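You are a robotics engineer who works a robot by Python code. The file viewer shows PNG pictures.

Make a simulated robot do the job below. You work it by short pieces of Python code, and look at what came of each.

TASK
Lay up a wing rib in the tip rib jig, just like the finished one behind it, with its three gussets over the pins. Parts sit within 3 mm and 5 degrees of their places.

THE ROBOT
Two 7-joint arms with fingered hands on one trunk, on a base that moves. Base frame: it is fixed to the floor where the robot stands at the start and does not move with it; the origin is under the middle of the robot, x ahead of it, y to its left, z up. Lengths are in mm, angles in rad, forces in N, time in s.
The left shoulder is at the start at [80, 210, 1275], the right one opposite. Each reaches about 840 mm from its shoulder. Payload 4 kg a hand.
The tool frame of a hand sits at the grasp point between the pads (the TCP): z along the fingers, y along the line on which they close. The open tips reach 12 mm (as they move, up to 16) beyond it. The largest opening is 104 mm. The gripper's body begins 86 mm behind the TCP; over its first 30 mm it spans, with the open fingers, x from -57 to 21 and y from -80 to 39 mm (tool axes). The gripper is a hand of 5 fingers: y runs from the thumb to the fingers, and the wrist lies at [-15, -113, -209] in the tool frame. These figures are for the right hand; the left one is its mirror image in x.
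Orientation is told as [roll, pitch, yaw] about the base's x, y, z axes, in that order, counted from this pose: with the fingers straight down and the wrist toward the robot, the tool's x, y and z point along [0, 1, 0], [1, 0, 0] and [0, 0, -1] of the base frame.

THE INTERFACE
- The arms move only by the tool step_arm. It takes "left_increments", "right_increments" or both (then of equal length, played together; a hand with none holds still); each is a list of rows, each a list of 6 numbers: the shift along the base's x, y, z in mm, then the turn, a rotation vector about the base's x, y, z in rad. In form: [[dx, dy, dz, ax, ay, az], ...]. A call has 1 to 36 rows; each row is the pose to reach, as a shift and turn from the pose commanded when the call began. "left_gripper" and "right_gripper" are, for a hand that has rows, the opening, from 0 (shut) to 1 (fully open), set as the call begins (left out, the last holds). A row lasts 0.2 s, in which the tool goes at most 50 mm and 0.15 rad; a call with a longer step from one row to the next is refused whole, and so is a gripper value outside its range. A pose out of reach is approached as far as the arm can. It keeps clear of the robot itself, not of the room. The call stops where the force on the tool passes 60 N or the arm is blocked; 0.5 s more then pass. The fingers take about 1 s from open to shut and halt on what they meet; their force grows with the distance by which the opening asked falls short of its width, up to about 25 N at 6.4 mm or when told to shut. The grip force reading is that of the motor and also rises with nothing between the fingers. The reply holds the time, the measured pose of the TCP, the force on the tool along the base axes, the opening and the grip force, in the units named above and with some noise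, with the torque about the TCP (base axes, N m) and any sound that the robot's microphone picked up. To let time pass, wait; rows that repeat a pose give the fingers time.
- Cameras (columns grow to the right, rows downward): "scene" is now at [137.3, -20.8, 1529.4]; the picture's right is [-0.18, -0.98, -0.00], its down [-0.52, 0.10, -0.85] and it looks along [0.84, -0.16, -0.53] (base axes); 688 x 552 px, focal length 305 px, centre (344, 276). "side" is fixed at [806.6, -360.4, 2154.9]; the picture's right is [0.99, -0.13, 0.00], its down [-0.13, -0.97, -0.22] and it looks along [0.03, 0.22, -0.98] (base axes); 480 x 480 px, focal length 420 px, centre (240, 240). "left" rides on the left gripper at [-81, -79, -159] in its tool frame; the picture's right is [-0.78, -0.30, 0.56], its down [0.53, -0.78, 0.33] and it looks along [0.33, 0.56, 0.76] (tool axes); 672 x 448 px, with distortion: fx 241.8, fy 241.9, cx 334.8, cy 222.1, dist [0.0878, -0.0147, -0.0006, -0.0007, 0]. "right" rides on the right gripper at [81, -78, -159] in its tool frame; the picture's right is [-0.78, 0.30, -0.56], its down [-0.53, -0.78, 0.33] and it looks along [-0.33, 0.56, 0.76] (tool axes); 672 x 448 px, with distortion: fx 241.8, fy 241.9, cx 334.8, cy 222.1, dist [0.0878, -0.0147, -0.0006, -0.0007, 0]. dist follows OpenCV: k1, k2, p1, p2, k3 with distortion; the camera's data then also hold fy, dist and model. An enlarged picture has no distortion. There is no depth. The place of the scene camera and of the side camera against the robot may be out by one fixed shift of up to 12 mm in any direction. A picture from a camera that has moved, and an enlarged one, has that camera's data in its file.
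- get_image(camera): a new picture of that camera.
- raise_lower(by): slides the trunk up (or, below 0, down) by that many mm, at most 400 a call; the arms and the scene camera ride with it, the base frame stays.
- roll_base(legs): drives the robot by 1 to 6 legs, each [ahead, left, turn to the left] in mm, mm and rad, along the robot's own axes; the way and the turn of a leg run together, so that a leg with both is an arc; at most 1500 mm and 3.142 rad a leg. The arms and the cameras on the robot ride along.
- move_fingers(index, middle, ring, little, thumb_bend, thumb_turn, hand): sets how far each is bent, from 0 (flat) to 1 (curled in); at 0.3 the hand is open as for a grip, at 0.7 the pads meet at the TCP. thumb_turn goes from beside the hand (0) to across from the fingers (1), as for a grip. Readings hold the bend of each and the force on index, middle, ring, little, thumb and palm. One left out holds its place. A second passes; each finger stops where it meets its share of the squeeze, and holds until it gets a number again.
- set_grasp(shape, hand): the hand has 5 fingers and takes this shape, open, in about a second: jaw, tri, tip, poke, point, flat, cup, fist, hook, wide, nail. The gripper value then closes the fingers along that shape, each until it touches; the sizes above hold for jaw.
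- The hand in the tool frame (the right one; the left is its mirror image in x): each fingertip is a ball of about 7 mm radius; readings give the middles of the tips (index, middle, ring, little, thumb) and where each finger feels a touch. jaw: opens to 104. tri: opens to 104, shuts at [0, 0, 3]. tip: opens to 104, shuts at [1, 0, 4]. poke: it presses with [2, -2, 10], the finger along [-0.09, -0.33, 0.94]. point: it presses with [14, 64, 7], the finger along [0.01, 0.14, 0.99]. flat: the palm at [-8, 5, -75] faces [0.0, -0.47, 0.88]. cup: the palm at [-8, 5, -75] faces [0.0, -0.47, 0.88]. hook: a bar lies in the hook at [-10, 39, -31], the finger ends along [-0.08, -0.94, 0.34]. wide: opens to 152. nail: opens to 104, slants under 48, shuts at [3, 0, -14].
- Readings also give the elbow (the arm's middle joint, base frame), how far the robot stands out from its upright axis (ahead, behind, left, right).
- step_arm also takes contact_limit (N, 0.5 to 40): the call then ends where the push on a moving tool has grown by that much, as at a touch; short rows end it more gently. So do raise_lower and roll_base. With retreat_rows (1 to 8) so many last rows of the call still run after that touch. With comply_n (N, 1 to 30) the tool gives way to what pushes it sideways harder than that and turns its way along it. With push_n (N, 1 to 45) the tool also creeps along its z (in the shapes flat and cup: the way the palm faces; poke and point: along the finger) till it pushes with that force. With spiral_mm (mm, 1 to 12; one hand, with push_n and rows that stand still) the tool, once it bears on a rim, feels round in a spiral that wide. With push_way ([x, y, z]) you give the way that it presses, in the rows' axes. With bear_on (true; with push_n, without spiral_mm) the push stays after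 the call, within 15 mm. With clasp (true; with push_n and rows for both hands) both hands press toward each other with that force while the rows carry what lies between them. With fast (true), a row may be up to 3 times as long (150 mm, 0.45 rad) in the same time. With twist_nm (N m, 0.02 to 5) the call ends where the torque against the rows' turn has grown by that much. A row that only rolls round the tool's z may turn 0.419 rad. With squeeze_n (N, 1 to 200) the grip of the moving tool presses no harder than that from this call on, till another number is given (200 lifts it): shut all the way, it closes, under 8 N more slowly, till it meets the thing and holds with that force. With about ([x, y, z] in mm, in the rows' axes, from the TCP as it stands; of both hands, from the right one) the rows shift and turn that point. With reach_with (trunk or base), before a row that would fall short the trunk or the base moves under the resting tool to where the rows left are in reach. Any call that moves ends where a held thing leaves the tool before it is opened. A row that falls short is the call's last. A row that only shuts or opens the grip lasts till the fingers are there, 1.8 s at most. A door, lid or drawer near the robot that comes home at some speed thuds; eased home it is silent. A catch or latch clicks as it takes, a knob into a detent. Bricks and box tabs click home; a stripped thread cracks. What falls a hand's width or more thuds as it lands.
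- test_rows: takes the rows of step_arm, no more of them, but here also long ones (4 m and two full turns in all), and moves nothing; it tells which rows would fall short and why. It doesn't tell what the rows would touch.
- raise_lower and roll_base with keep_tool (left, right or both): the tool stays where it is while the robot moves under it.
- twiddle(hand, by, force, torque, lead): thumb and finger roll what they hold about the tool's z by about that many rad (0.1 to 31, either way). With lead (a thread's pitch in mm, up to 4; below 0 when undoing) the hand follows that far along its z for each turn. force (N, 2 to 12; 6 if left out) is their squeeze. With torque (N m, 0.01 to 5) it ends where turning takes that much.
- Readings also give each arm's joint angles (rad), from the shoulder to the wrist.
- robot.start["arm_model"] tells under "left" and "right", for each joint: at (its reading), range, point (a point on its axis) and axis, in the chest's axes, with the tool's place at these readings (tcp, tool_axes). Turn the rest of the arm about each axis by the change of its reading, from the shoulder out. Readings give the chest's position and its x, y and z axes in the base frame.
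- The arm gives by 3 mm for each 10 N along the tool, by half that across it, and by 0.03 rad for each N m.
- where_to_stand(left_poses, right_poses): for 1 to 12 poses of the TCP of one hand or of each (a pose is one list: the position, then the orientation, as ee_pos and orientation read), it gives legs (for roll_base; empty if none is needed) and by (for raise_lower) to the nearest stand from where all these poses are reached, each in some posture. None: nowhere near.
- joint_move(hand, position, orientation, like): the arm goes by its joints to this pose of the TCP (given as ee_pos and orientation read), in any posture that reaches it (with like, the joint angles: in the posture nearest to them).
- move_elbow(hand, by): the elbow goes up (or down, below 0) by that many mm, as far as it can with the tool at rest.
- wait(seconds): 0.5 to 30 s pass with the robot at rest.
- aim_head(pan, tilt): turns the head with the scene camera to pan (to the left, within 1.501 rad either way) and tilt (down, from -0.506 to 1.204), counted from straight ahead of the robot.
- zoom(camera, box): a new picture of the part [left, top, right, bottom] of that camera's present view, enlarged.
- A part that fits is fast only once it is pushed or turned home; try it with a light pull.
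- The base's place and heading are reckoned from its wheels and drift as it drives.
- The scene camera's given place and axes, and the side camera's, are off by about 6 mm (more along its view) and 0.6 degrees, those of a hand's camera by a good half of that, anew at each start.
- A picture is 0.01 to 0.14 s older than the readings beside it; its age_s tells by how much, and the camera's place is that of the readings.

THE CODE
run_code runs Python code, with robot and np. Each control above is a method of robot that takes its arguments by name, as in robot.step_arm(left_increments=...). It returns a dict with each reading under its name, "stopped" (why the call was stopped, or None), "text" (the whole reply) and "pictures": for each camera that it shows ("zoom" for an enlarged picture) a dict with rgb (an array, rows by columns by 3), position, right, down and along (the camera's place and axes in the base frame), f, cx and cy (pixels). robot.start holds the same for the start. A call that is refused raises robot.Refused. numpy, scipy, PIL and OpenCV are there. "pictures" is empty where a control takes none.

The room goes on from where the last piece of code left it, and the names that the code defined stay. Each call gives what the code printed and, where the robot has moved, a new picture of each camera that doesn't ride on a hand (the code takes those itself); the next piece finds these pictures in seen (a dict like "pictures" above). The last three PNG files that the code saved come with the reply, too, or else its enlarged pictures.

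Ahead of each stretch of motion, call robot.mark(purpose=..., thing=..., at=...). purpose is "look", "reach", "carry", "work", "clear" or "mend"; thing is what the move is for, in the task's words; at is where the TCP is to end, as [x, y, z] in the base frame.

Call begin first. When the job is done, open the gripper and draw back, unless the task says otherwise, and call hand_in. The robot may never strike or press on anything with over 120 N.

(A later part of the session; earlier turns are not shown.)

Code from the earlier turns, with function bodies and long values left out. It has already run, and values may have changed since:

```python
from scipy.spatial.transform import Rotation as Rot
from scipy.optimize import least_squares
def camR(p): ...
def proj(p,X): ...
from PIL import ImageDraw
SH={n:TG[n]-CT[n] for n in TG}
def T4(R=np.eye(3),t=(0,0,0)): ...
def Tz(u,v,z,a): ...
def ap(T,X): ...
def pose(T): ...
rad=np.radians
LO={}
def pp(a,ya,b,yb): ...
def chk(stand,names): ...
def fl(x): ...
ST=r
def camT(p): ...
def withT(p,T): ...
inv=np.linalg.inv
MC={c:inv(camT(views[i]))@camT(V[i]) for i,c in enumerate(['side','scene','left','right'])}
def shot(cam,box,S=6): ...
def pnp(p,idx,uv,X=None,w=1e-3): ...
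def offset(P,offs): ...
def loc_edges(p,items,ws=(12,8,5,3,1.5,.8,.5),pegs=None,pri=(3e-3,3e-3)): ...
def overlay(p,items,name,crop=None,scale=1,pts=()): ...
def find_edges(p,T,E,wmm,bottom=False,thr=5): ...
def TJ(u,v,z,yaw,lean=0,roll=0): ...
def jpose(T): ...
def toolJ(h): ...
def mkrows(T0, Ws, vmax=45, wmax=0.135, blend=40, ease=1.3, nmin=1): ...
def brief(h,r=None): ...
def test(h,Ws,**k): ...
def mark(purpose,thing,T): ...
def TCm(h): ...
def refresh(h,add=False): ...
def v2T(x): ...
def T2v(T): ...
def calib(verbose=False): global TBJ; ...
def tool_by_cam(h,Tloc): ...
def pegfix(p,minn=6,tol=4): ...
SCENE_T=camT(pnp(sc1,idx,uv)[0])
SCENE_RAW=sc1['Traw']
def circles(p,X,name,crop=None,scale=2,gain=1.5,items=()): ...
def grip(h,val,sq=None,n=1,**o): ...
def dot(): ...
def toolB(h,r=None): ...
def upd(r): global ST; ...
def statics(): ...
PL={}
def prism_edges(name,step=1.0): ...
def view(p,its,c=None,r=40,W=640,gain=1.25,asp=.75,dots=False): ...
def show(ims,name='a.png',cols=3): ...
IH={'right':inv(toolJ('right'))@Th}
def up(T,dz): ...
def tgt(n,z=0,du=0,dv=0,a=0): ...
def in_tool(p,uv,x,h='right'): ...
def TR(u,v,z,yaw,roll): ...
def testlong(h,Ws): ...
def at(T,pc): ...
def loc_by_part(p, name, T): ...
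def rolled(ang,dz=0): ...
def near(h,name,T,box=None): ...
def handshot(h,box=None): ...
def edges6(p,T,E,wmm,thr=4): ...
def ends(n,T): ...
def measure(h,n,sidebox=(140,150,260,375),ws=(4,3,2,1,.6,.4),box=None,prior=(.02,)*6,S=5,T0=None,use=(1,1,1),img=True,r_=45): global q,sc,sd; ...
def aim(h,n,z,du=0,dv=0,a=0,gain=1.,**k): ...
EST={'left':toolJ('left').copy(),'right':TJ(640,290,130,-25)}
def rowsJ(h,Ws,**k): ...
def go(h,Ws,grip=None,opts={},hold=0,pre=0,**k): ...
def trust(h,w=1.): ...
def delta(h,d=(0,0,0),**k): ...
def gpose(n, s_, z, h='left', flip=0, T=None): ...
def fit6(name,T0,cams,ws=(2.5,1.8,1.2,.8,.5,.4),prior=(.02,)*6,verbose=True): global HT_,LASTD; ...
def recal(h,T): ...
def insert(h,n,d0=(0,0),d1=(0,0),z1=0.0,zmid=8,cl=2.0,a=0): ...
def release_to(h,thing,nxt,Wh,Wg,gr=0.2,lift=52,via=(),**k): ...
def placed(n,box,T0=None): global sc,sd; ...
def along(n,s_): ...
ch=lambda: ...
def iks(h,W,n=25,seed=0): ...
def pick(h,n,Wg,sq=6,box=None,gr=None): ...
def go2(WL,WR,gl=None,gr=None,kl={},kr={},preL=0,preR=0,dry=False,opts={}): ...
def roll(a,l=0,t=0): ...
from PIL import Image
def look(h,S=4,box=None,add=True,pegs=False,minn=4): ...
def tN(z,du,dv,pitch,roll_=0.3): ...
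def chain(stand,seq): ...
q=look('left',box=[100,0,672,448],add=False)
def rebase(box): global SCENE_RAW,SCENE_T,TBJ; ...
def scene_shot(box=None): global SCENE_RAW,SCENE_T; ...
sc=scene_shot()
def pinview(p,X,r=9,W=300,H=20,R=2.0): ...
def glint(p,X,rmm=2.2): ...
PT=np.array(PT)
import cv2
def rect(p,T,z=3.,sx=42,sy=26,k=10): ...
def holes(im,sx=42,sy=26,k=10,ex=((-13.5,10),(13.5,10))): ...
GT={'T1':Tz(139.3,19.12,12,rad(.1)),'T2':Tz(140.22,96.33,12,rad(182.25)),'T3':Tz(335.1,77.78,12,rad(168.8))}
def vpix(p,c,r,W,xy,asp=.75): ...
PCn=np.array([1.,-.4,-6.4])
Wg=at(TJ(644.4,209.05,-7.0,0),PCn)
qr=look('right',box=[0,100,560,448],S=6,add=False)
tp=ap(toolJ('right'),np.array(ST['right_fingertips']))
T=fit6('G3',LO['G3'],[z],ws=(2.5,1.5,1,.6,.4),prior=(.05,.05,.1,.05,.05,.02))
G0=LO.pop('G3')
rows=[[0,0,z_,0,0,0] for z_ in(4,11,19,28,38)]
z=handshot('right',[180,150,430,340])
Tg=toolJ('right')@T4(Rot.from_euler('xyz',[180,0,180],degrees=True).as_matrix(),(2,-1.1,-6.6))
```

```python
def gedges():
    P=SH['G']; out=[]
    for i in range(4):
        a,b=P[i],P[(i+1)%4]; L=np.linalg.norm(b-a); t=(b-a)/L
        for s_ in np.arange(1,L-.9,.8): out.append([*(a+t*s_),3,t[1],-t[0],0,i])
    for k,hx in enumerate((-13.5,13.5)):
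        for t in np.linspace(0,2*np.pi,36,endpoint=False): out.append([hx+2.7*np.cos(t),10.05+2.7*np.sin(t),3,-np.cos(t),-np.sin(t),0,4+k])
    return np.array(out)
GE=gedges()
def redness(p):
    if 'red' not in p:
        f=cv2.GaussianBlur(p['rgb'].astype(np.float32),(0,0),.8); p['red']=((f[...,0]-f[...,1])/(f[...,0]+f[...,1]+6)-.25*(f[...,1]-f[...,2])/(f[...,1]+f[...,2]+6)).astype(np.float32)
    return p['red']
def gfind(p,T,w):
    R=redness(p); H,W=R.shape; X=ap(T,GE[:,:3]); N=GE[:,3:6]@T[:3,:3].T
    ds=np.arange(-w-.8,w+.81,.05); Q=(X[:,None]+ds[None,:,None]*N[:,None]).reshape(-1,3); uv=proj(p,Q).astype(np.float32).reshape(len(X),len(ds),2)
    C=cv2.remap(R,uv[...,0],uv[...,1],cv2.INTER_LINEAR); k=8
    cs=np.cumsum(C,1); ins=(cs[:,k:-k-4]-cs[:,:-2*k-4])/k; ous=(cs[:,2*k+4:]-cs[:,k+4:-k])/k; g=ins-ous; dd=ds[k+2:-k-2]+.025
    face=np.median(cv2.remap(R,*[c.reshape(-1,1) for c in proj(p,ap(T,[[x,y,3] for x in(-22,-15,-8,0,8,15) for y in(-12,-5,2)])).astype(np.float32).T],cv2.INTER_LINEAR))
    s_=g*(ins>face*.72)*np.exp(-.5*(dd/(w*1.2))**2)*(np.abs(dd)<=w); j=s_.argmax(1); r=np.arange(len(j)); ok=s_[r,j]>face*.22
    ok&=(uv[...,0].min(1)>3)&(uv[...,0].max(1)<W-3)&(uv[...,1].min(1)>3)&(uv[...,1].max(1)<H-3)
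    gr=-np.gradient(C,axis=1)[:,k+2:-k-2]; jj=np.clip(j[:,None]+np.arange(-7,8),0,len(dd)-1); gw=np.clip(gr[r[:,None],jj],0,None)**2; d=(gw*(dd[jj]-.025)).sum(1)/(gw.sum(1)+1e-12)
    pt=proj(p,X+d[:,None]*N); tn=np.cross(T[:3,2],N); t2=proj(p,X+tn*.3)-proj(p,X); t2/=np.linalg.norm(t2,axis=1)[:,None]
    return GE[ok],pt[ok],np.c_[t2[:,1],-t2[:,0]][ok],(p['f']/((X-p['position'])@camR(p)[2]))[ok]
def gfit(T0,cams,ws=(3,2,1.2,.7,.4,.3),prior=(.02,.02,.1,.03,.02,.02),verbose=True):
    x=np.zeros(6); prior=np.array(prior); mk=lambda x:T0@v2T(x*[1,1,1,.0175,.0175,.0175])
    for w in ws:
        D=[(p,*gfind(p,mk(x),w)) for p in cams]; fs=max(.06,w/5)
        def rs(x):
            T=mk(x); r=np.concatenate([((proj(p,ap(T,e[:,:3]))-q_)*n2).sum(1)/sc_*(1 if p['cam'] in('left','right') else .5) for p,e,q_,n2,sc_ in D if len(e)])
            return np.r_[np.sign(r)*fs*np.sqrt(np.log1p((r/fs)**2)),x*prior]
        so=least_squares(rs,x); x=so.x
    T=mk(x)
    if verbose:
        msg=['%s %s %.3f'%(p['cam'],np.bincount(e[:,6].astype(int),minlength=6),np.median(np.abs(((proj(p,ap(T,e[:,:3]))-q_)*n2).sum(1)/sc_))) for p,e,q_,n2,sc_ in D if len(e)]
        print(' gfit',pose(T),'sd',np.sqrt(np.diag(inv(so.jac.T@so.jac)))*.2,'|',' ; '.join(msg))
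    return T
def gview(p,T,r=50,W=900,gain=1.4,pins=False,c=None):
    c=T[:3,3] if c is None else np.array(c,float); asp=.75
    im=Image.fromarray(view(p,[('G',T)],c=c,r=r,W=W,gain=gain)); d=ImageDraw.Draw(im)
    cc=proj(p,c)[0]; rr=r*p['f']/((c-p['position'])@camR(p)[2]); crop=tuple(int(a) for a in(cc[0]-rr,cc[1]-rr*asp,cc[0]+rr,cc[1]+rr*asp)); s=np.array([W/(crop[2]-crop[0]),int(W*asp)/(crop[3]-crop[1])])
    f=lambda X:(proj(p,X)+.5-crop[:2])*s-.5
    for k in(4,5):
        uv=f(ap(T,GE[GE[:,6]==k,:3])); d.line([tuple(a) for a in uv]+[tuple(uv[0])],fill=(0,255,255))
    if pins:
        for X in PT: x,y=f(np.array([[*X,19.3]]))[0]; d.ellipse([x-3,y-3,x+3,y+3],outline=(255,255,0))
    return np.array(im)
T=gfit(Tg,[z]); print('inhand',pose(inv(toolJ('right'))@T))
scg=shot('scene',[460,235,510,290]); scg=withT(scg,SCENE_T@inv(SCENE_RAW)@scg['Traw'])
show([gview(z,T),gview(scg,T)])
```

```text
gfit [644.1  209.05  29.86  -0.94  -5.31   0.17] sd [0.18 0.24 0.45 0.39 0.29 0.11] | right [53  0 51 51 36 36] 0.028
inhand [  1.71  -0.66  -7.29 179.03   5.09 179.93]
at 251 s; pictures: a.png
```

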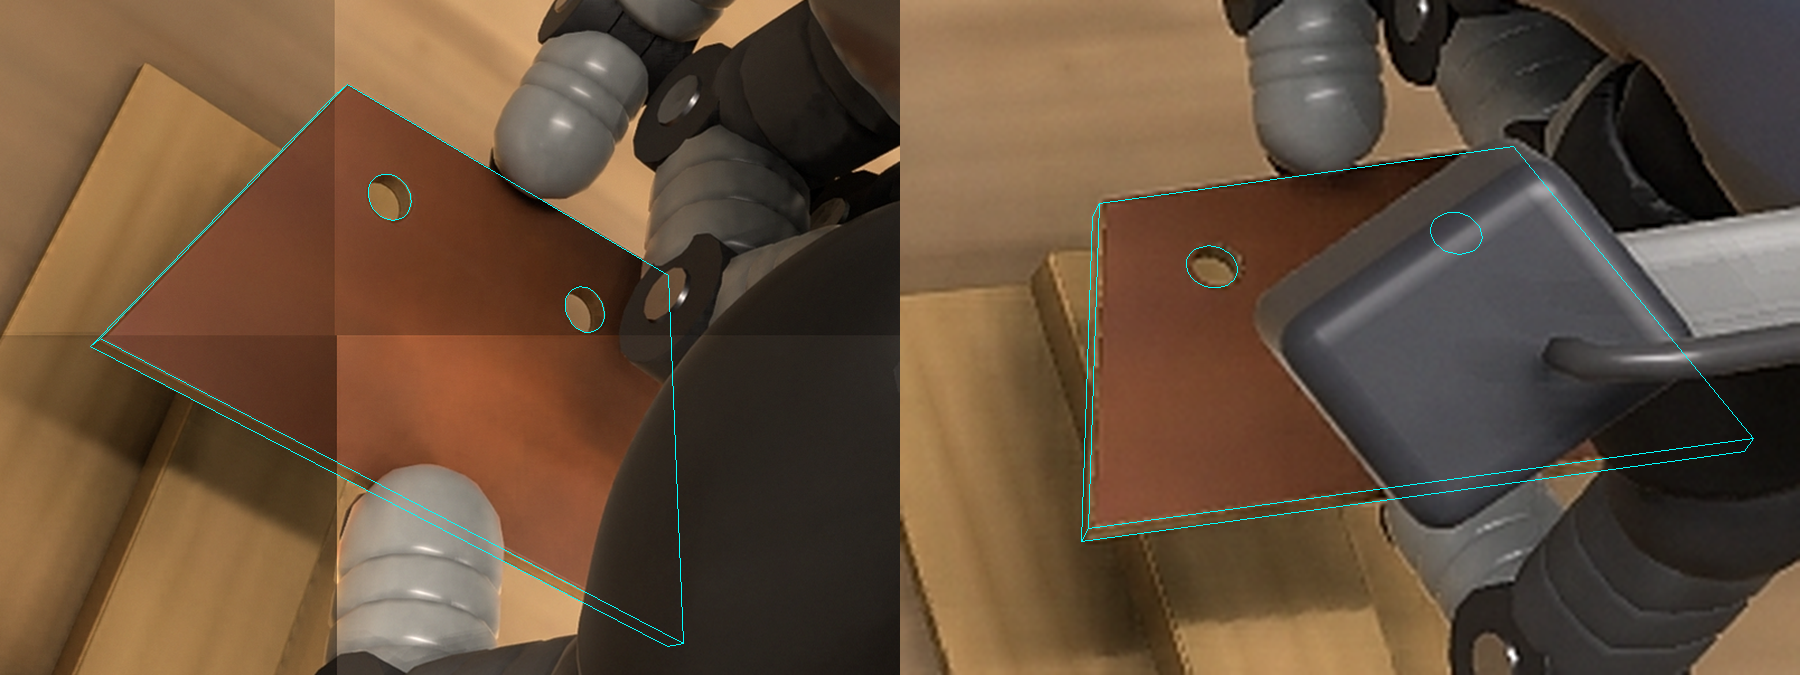

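```python
IH['right']=inv(toolJ('right'))@T; trust('right',.5)
def gW(t,z,du=0,dv=0,a=0): return T4(t=(du,dv,z-12))@GT[t]@Tz(0,10,0,rad(a))@T4(t=(0,-10,0))@inv(IH['right'])
def gerr(t,T):
    hs=ap(T,[[-13.5,10.05,0],[13.5,10.05,0]]); ht=ap(GT[t],[[-13.5,10.05,0],[13.5,10.05,0]]); e=hs-ht; print('  hole err',e.round(2).tolist(),'pose',pose(inv(GT[t])@T)); return e
def gmeasure(t,box=[0,0,560,448],img=True,T0=None):
    global q,z,sc
    q=look('right',pegs='both',box=box,S=6,add=False)
    T=gfit(toolJ('right')@IH['right'] if T0 is None else T0,[q]); gerr(t,T)
    IH['right']=inv(toolJ('right'))@T; print('  inhand',pose(IH['right']))
    if img:
        sc=scene_shot(); show([gview(q,T,r=60,pins=True),gview(sc,T,r=60,pins=True)])
    return T
W=gW('T3',25.5); print(jpose(W))
Ws=[TJ(590,195,48,30),TJ(450,140,50,110),up(W,20),W]
t=test('right',Ws); print(len(rowsJ('right',Ws)),t)
if 'every row' in t:
    r=go('right',Ws,ease=2,hold=1); print(ST['right_touch'])
    T=gmeasure('T3')
```

```text
off command [-0.67  1.2   0.16] [-0.03 -0.07  0.02]
[333.91  77.21  18.1    0.97   5.09 168.82]
24 every row is in reach
right t=256.9 stop: None J [332.88  75.21  15.22   1.18   5.22 169.05] F [ 0.4  -0.14  0.4 ] open 33.9 gf 5.1 ff [4.7, 0.1, 0.0, 0.0, 4.7, 0.0] chestz 1356.4
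[[-3.0, 18.5, -7.9], None, None, None, [-2.5, -21.2, -7.6]]
 look right edges 493 0.10 tool [333.97  74.93  15.41   1.56   5.25 169.  ] vs reading [ 1.08 -0.28  0.19  0.39  0.03 -0.05]
 gfit [334.93  75.55  22.51   0.83  -1.89 168.82] sd [0.14 0.25 0.47 0.42 0.36 0.13] | right [33  0 42 51 35 32] 0.026
  hole err [[-0.17, -2.23, 10.2], [-0.16, -2.24, 11.1]] pose [-0.27  2.22 10.51  0.83 -1.89  0.02]
  inhand [  1.47  -0.61  -7.01 179.27   7.14 179.99]
at 257 s; pictures: scene, side, dot.png, a.png
```

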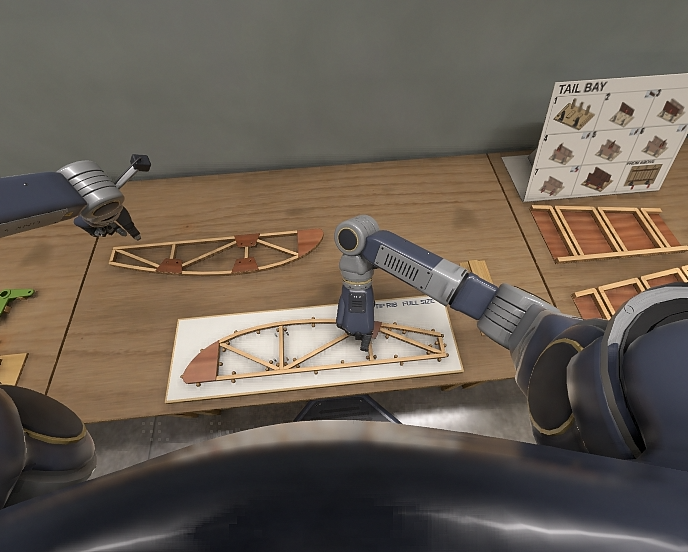

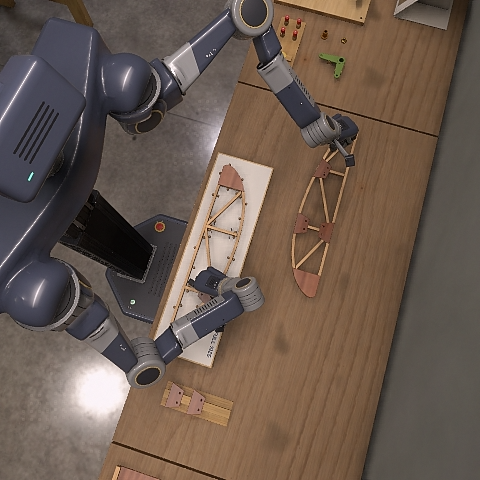

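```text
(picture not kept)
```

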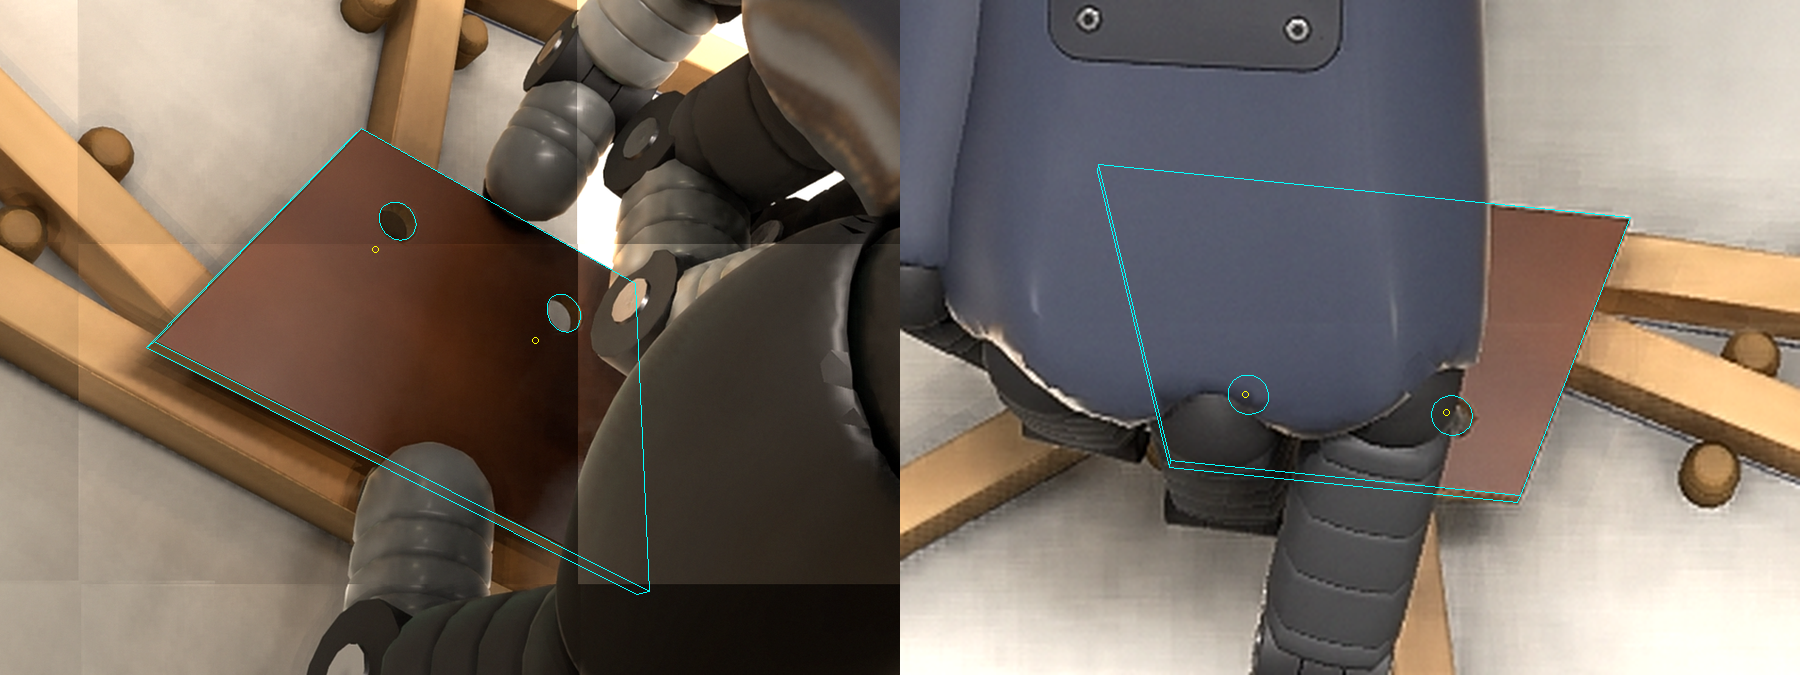

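```python
T2_=gfit(T,[q,sc],ws=(1,.6,.4,.3)); gerr('T3',T2_); IH['right']=inv(toolJ('right'))@T2_
trust('right',.85)
r=go('right',[gW('T3',21)],hold=1)
T=gmeasure('T3'); T2_=gfit(T,[q,sc],ws=(1,.6,.4,.3)); gerr('T3',T2_)
```

```text
gfit [334.78  75.34  22.09   1.1   -1.98 168.8 ] sd [0.03 0.04 0.09 0.2  0.24 0.08] | right [33  0 42 51 35 30] 0.027 ; scene [42 20 40 51 36 15] 0.155
  hole err [[-0.32, -2.44, 9.82], [-0.3, -2.44, 10.75]] pose [-0.16  2.46 10.09  1.1  -1.98 -0.  ]
  off command [ 0.05 -2.29 -2.7 ] [0.6  0.16 0.18]
right t=258.1 stop: None J [334.43  78.86  15.06  -0.09   7.1  168.8 ] F [ 0.13 -0.05  0.  ] open 33.9 gf 5.5 ff [4.7, 0.0, 0.0, 0.1, 4.8, 0.1] chestz 1356.7
 look right edges 471 0.10 tool [335.87  78.09  14.8    0.38   7.13 168.83] vs reading [ 1.43 -0.78 -0.27  0.47  0.03  0.03]
 gfit [336.53  78.57  21.87  -0.32  -0.23 168.79] sd [0.12 0.25 0.48 0.43 0.35 0.13] | right [35  0 46 51 35 33] 0.025
  hole err [[1.43, 0.79, 9.76], [1.43, 0.8, 9.87]] pose [-1.25 -1.06  9.87 -0.32 -0.23 -0.01]
  inhand [  1.43  -0.56  -6.95 179.3    7.36 179.98]
 gfit [336.46  78.45  21.6   -0.14  -0.19 168.79] sd [0.03 0.04 0.08 0.19 0.24 0.08] | right [34  0 46 51 35 33] 0.023 ; scene [71 16 44 51 27 19] 0.204
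  hole err [[1.36, 0.67, 9.53], [1.36, 0.67, 9.62]] pose [-1.2  -0.92  9.6  -0.14 -0.19 -0.01]
at 258 s; pictures: scene, side, dot.png, a.png
```

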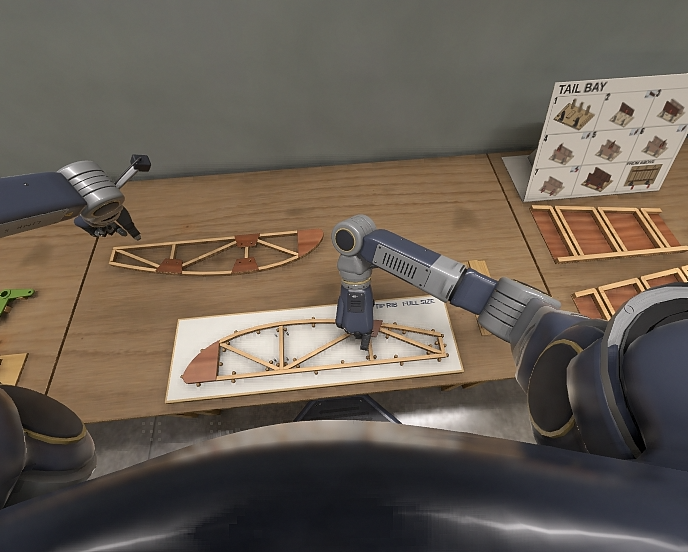

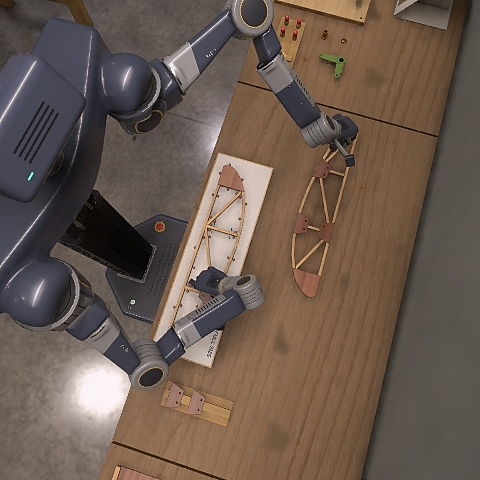

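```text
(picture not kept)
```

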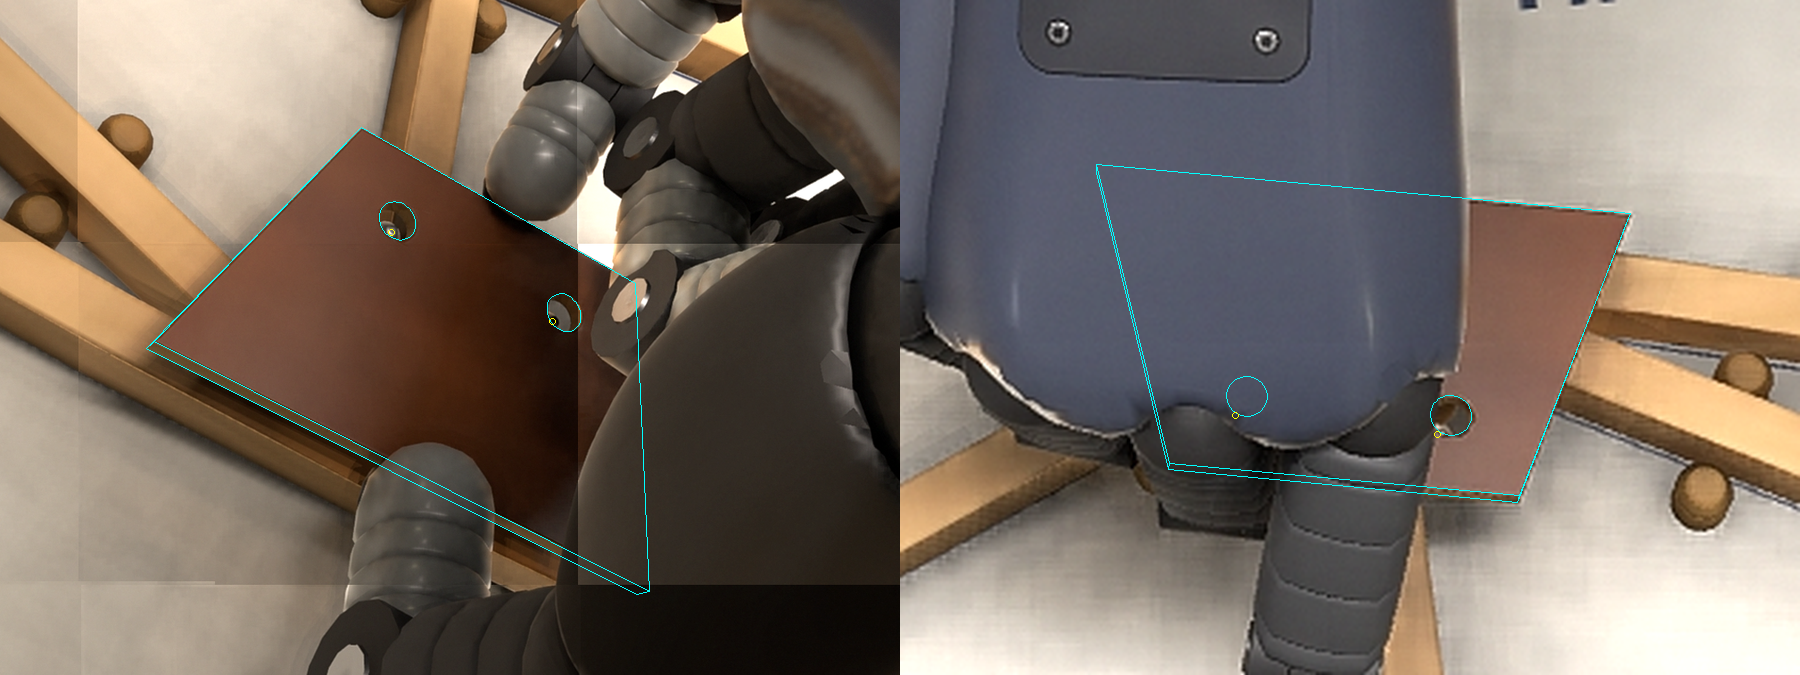

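```python
IH['right']=inv(toolJ('right'))@T2_
trust('right',.85)
r=go('right',[gW('T3',20.3),gW('T3',17.5)],vmax=2.2,blend=1,hold=1,opts={'contact_limit':1.5})
T=gmeasure('T3'); T2_=gfit(T,[q,sc],ws=(1,.6,.4,.3)); gerr('T3',T2_); print(ST['right_touch'])
```

```text
off command [1.33 0.64 0.52] [-0.09 -0.1  -0.04]
right t=259.3 stop: None J [334.73  78.68  11.73   0.01   7.31 168.83] F [-0.08  0.18  0.  ] open 33.9 gf 4.9 ff [4.8, 0.0, 0.0, 0.0, 4.7, 0.0] chestz 1356.3
 look right edges 467 0.09 tool [334.71  78.17  11.35   0.48   7.27 168.85] vs reading [-0.02 -0.51 -0.38  0.47 -0.05  0.03]
 gfit [335.38  78.75  18.67  -0.29  -0.35 168.79] sd [0.13 0.28 0.51 0.45 0.37 0.13] | right [44  0 44 51 36 31] 0.025
  hole err [[0.27, 0.96, 6.54], [0.28, 0.97, 6.7]] pose [-0.08 -1.    6.67 -0.29 -0.35 -0.01]
  inhand [  1.46  -0.64  -7.2  179.24   7.62 180.  ]
 gfit [335.3   78.63  18.46  -0.11  -0.62 168.75] sd [0.03 0.04 0.08 0.17 0.22 0.08] | right [46  0 43 51 36 31] 0.027 ; scene [44 15 41 51 28 16] 0.173
  hole err [[0.18, 0.84, 6.3], [0.19, 0.86, 6.59]] pose [-0.03 -0.87  6.46 -0.11 -0.62 -0.05]
[[-2.8, 17.7, -7.5], None, None, None, [-2.7, -20.8, -6.3]]
at 259 s; pictures: scene, side, dot.png, a.png
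```

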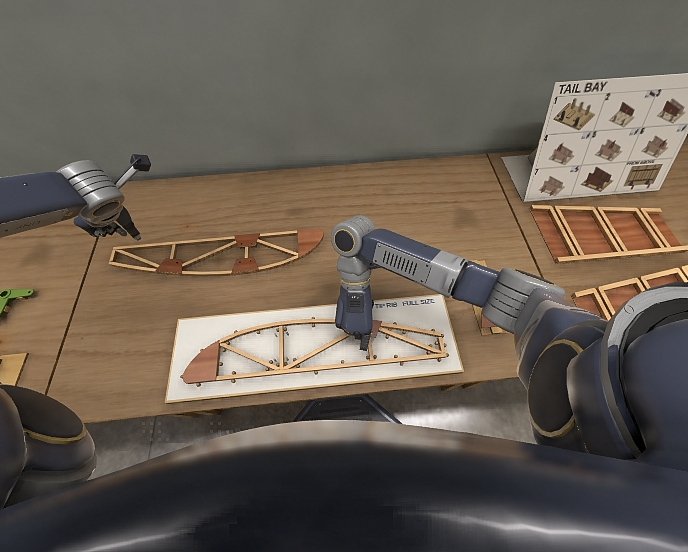

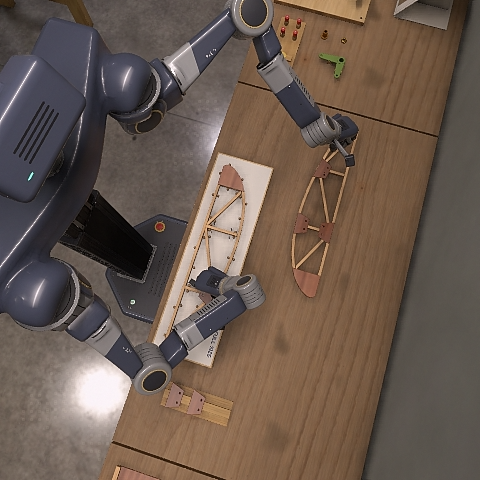

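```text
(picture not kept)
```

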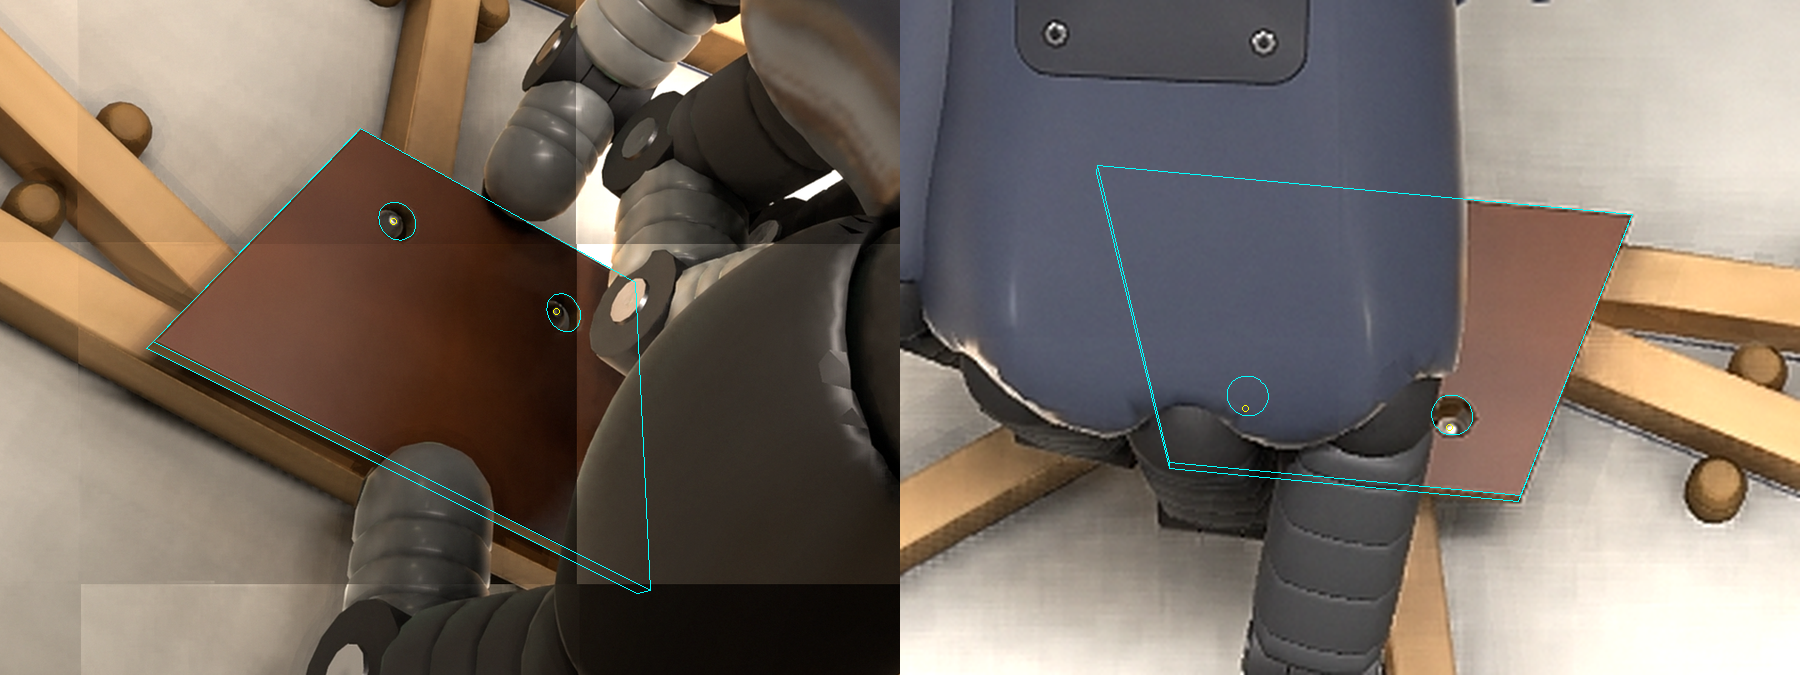

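```python
IH['right']=inv(toolJ('right'))@T2_
trust('right',.9)
r=go('right',[gW('T3',16.5,0,-.1),gW('T3',12.3,0,-.1)],vmax=2.5,blend=1,hold=1,opts={'contact_limit':1.5})
T=gmeasure('T3'); T2_=gfit(T,[q,sc],ws=(1,.6,.4,.3)); gerr('T3',T2_); print(ST['right_touch'])
```

```text
off command [0.18 0.77 0.66] [-0.05 -0.06 -0.  ]
right t=260.5 stop: None J [333.87  77.27   5.02   0.02   7.94 168.83] F [-0.22  0.23 -0.5 ] open 33.9 gf 4.9 ff [4.8, 0.0, 0.0, 0.0, 4.7, 0.1] chestz 1356.2
 look right edges 469 0.09 tool [334.18  77.14   4.82   0.52   7.91 168.89] vs reading [ 0.3  -0.13 -0.2   0.5  -0.03  0.06]
 gfit [334.75  77.69  11.93  -0.2   -0.2  168.77] sd [0.12 0.25 0.48 0.42 0.36 0.14] | right [34  0 45 51 26 23] 0.025
  hole err [[-0.36, -0.09, -0.15], [-0.36, -0.08, -0.05]] pose [ 0.33  0.15 -0.07 -0.2  -0.2  -0.03]
  inhand [   1.43   -0.59   -6.99  179.3     8.11 -179.95]
 gfit [334.71  77.63  11.81  -0.1   -0.33 168.73] sd [0.03 0.04 0.08 0.19 0.23 0.08] | right [36  0 45 51 26 23] 0.030 ; scene [48 20 37 51 36  9] 0.162
  hole err [[-0.4, -0.16, -0.28], [-0.4, -0.13, -0.12]] pose [ 0.35  0.22 -0.19 -0.1  -0.33 -0.07]
[[-3.1, 19.8, -7.2], None, None, None, [-2.6, -21.1, -6.0]]
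at 261 s; pictures: scene, side, dot.png, a.png
```

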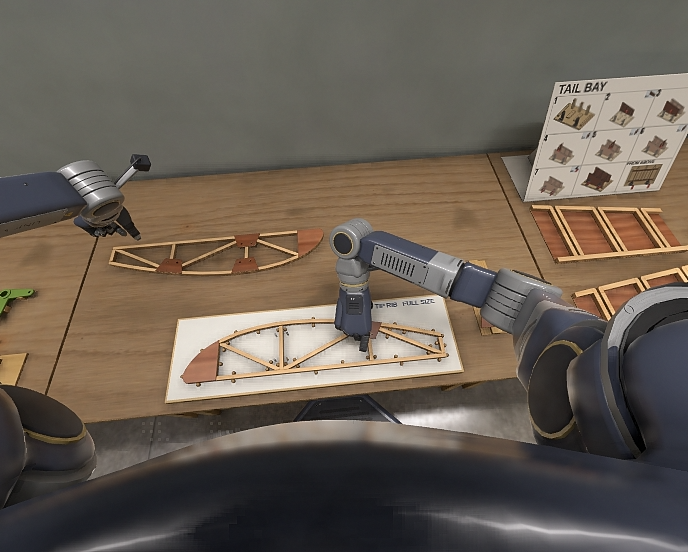

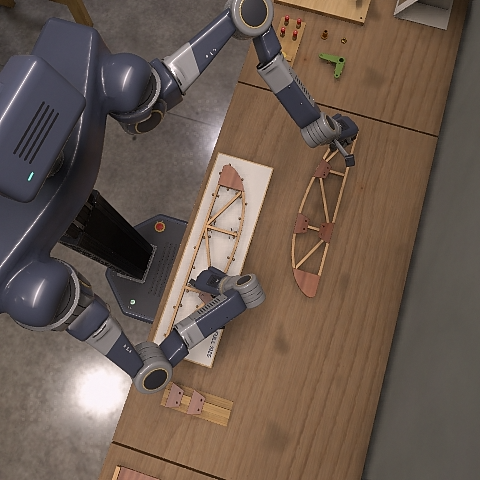

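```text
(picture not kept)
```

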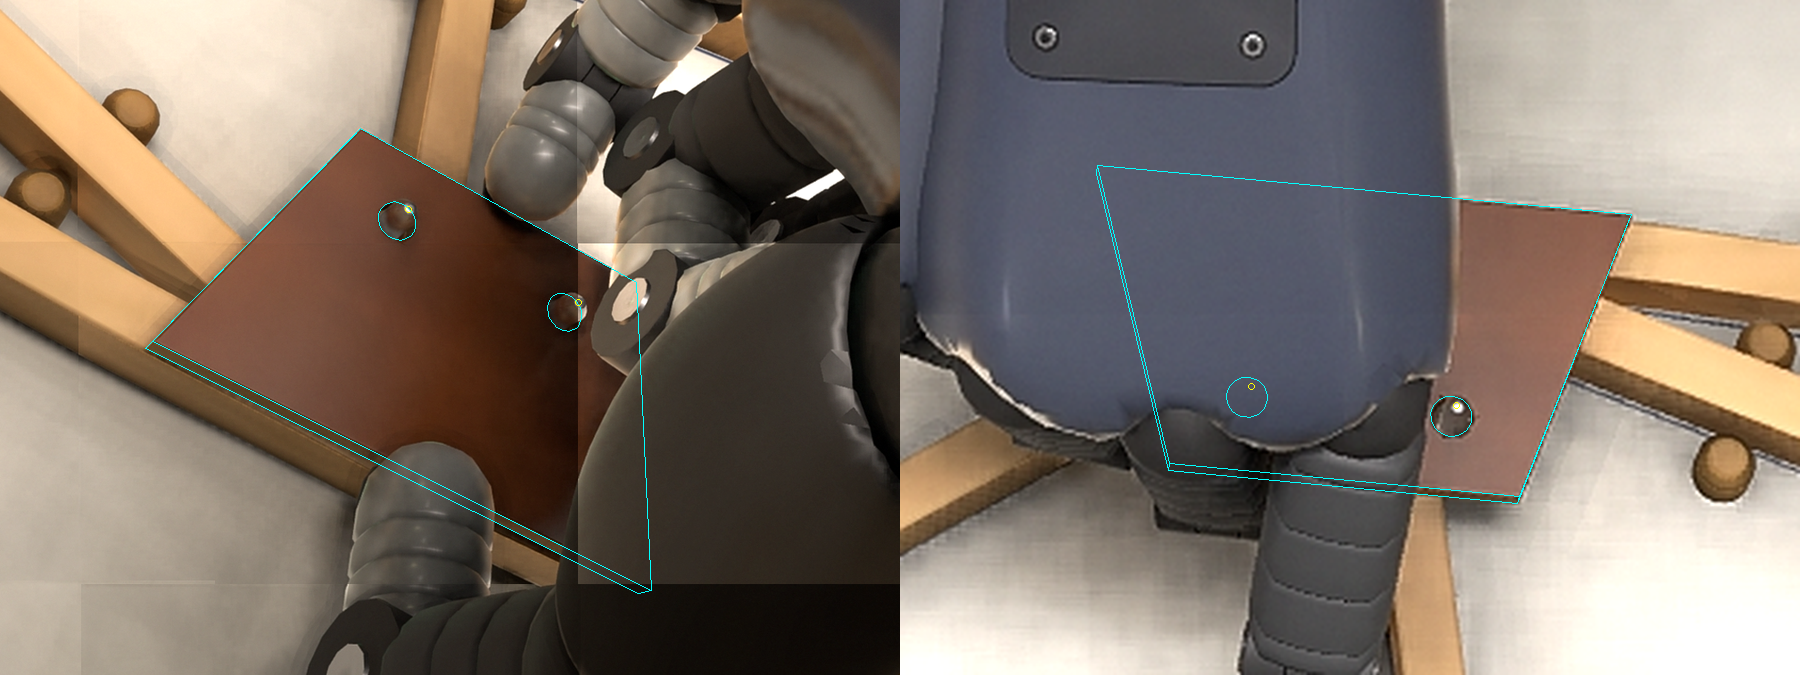

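```python
trust('right',.9); E=EST['right']
Wg=at(TJ(644.4,144.05,-7.0,180),PCn)
Ws=[up(E,38),up(Wg,52),up(Wg,13)]
t=test('right',Ws); print(t)
if 'every row' in t:
    mark('clear','gusset',up(E,38))
    r=grip('right',.455)
    mark('reach','gusset',Wg)
    r=go('right',Ws,ease=2,blend=30,hold=1)
    sd=shot('side',[175,270,230,320]); sc=scene_shot()
    T=gfit(GT['T3'],[sd,sc],ws=(1.5,1,.6,.4)); gerr('T3',T); PL['G3']=Tz(*T[:2,3],12,rad(pose(T)[5]))
    qr=shot('right',[0,100,560,448],6); qr=withT(qr,toolJ('right')@TCm('right')@MC['right'])
    Tr=gfit(LO['G2'],[qr],ws=(5,4,3,2,1.2,.7,.4),prior=(.02,.02,.05,.3,.3,.02))
    show([gview(sc,T,pins=True,W=600),gview(sd,T,pins=True,W=600),gview(qr,Tr,W=600)])
```

```text
off command [-0.41 -0.05 -0.37] [-0.08  0.03 -0.03]
every row is in reach
right t=262.0 stop: None J [333.72  77.25   5.24   0.02   7.86 168.82] F [ 0.35 -0.28 -0.3 ] open 47.7 gf 0.1 ff [0.1, 0.0, 0.1, 0.0, 0.0, 0.1] chestz 1356.3
  tips [[0.6, 29.9, -12.1], [-8.3, -3.3, -47.5], [-25.1, -7.9, -57.2], [-36.3, -9.2, -63.3], [0.5, -31.2, -14.7]]
right t=265.6 stop: None J [639.29 145.6    1.26  -0.24   0.05 179.8 ] F [-0.13  0.05  0.6 ] open 47.8 gf 0.1 ff [0.0, 0.0, 0.0, 0.1, 0.0, 0.0] chestz 1356.4
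 gfit [334.38  77.74  11.06  -1.65   0.12 169.21] sd [0.05 0.04 0.15 0.39 0.52 0.14] | side [ 0 22 47 29  0  0] 0.049 ; scene [88 40 50 41  7  9] 0.041
  hole err [[-0.63, 0.04, -1.2], [-0.67, -0.15, -1.26]] pose [ 0.7   0.18 -0.94 -1.65  0.12  0.41]
 gfit [643.31 144.74  -6.2   -0.08  -0.17   0.02] sd [0.1  0.11 0.21 0.17 0.17 0.09] | right [76 51 37 39  1 24] 0.020
at 266 s; pictures: scene, side, a.png
```

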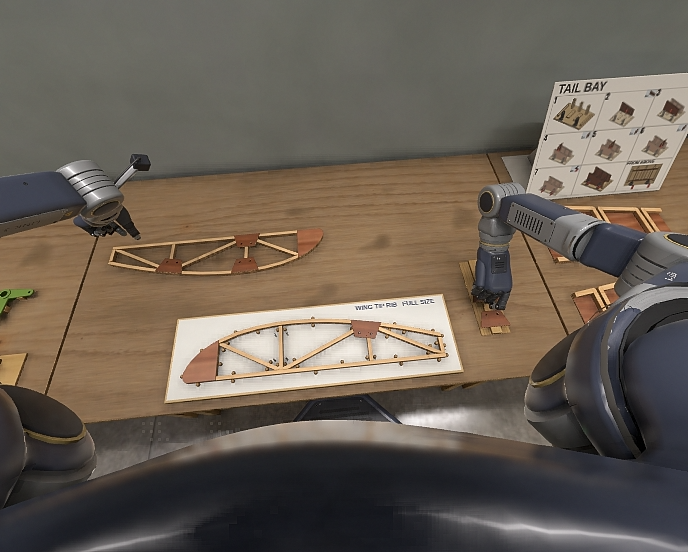

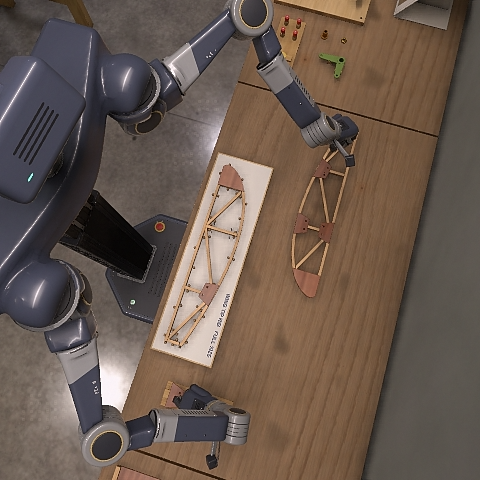

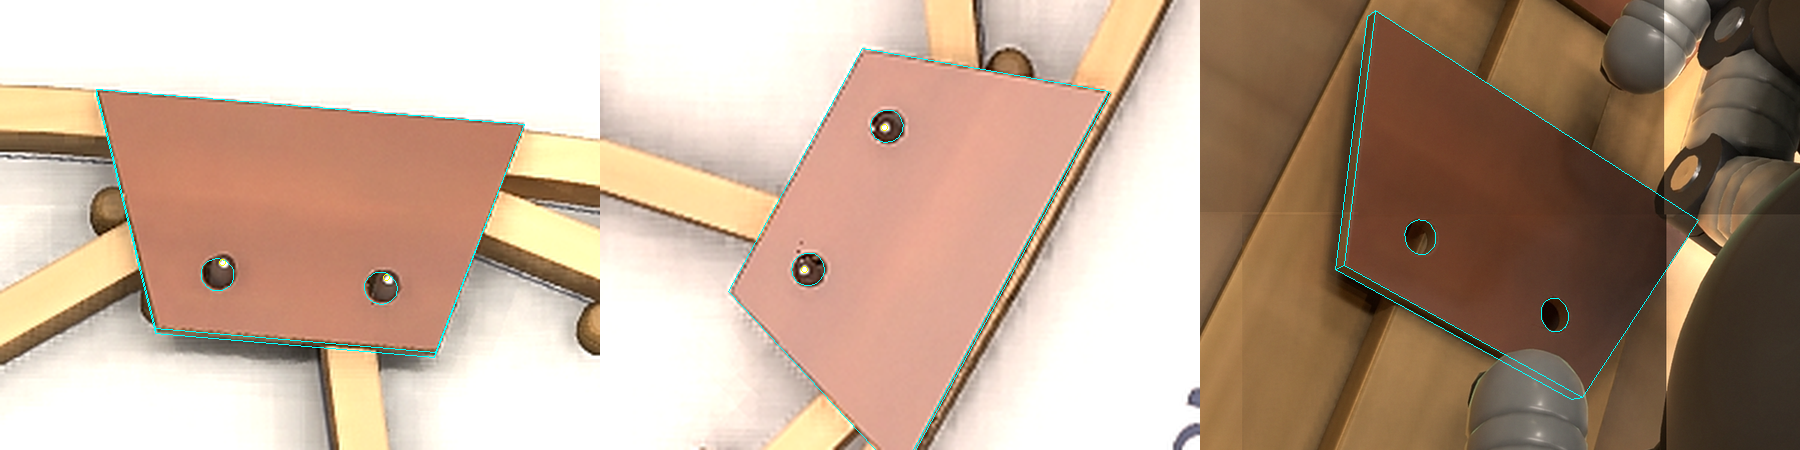

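```python
def gpick(k,Tr,Wg):
    global z
    E=toolJ('right').copy(); E[:3,3]+=LO[k][:3,3]-Tr[:3,3]; print(' true',jpose(E),'goal',jpose(Wg))
    d=T2v(inv(EST['right'])@E); EST['right']=EST['right']@v2T(d*.85)
    r=go('right',[up(Wg,7),up(Wg,1.8)],vmax=7,blend=3)
    r=upd(robot.step_arm(right_increments=[[0]*6]*4,push_n=3)); brief('right'); print(ST['right_touch'])
    qr=shot('right',[100,120,460,400],6); qr=withT(qr,toolJ('right')@TCm('right')@MC['right'])
    Tr=gfit(LO[k],[qr],ws=(4,3,2,1.2,.7,.4),prior=(.02,.02,.05,.3,.3,.02)); ih=inv(toolJ('right'))@Tr; print(' rel',pose(ih))
    if abs(ih[0,3]-1)>2.5 or abs(ih[1,3]+.4)>2.5 or r['right_wrist_force'][2]<1.2: print('CHECK'); show([gview(qr,Tr)]); return None
    r=upd(robot.step_arm(right_increments=[[0]*6]*3,right_gripper=0,squeeze_n=5,push_n=3)); brief('right'); print(ST['right_fingertips'],ST['right_touch'])
    z=handshot('right',[180,150,430,340]); T=gfit(toolJ('right')@ih,[z]); IH['right']=inv(toolJ('right'))@T; print(' inhand',pose(IH['right'])); show([gview(z,T)])
    EST['right']=toolJ('right').copy(); return T
T=gpick('G2',Tr,Wg)
```

```text
true [640.38 144.96   0.36  -0.24   0.05 179.8 ] goal [643.4  143.65 -13.4    0.     0.   180.  ]
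right t=266.8 stop: None J [ 645.52  143.54  -11.52   -0.13    0.06 -179.91] F [-0.04  0.09 -0.2 ] open 47.8 gf 0.0 ff [0.0, 0.1, 0.0, 0.0, 0.0, 0.0] chestz 1356.4
right t=267.8 stop: None J [ 644.59  144.35  -14.     -0.1     0.14 -179.95] F [-0.01 -0.22  1.1 ] open 46.5 gf 0.1 ff [1.3, 0.0, 0.0, 0.1, 0.1, 0.1] chestz 1356.4
[[4.1, 26.5, -5.9], None, None, None, None]
 gfit [643.94 144.98  -6.12   0.29   0.06  -0.22] sd [0.16 0.26 0.47 0.32 0.36 0.21] | right [59 51 37  2  5 21] 0.019
 rel [  -0.63   -0.64   -7.88 -179.81   -0.2     0.27]
CHECK
at 268 s; pictures: scene, side, a.png
```

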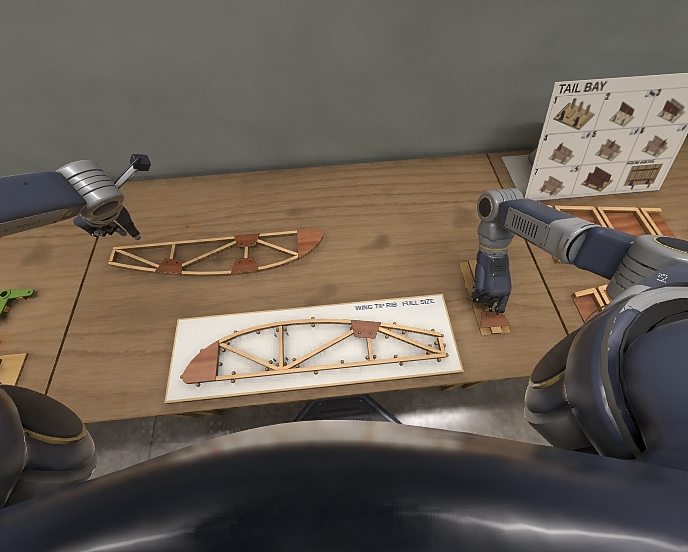

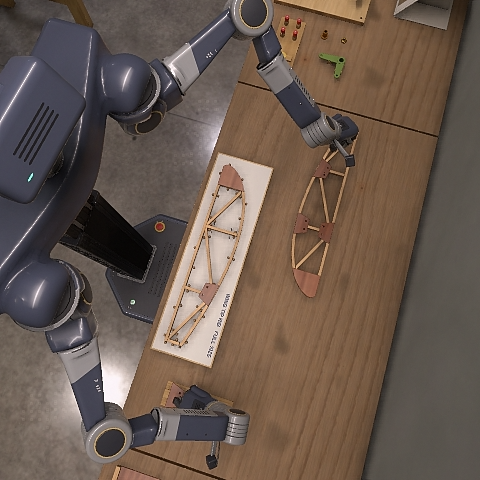

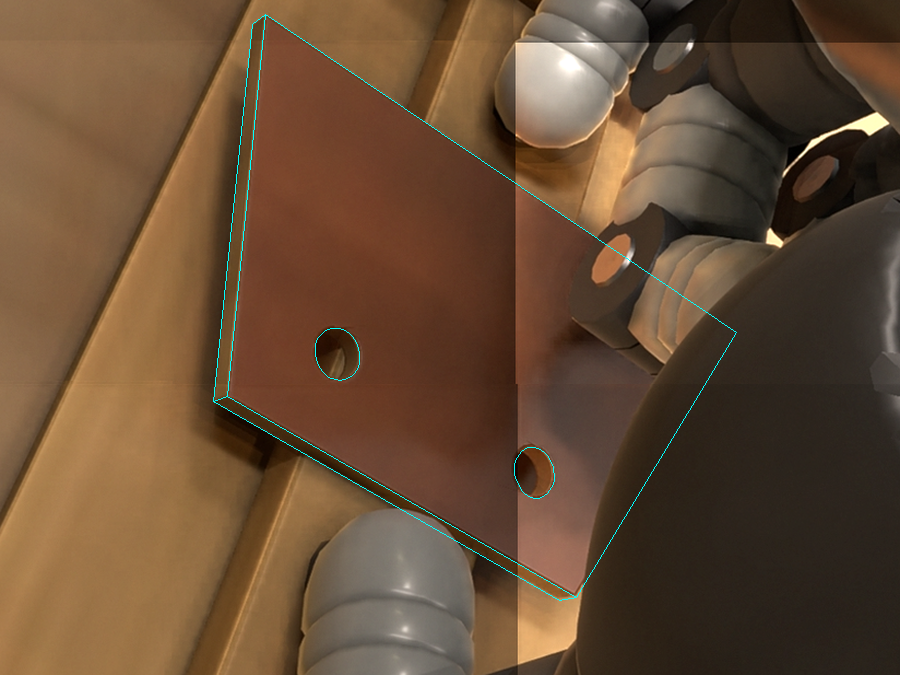

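```python
ih=inv(toolJ('right'))@gfit(LO['G2'],[handshot('right',[180,150,430,340])],ws=(3,2,1.2,.7,.4),prior=(.02,.02,.05,.3,.3,.02))
r=upd(robot.step_arm(right_increments=[[0]*6]*4,push_n=3)); brief('right'); print(ST['right_fingertips'],ST['right_touch'])
r=upd(robot.step_arm(right_increments=[[0]*6]*3,right_gripper=0,squeeze_n=5,push_n=3)); brief('right'); print(ST['right_fingertips'],ST['right_touch'])
z=handshot('right',[180,150,430,340]); T=gfit(toolJ('right')@ih,[z]); IH['right']=inv(toolJ('right'))@T; print(' inhand',pose(IH['right'])); show([gview(z,T)])
```

```text
gfit [643.81 144.7   -6.65  -0.03  -0.22  -0.05] sd [0.14 0.17 0.3  0.23 0.29 0.17] | right [60 51 40  2  0 23] 0.019
right t=268.1 stop: None J [ 644.3   144.43  -13.97   -0.1     0.1  -179.94] F [ 0.94 -0.11  0.9 ] open 46.8 gf 0.1 ff [1.0, 0.0, 0.0, 0.1, 0.4, 0.0] chestz 1356.4
[[1.4, 30.6, -14.4], [-8.3, -3.3, -47.5], [-25.0, -8.2, -56.1], [-35.7, -7.1, -61.4], [0.5, -31.2, -14.7]] [[3.8, 26.6, -7.0], None, None, None, [-2.2, -26.3, -6.3]]
right t=273.3 stop: None J [ 644.03  144.51  -13.98   -0.1     0.1  -179.96] F [0.05 0.13 1.7 ] open 33.9 gf 4.3 ff [5.5, 0.0, 0.0, 0.0, 5.9, 0.0] chestz 1356.4
[[2.2, 24.4, -13.9], [-9.2, -1.7, -56.9], [-25.3, -4.9, -63.7], [-36.4, -5.9, -68.8], [1.6, -26.4, -15.1]] [[-0.9, 19.1, -8.5], None, None, None, [-1.6, -20.9, -6.9]]
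 gfit [644.21 145.36  -6.69   0.03  -0.4    0.73] sd [0.2  0.39 0.73 0.5  0.58 0.35] | right [62 51 23  0  0 23] 0.026
 inhand [  0.19  -0.86  -7.29 179.92   0.31  -0.68]
at 273 s; pictures: scene, side, a.png
```

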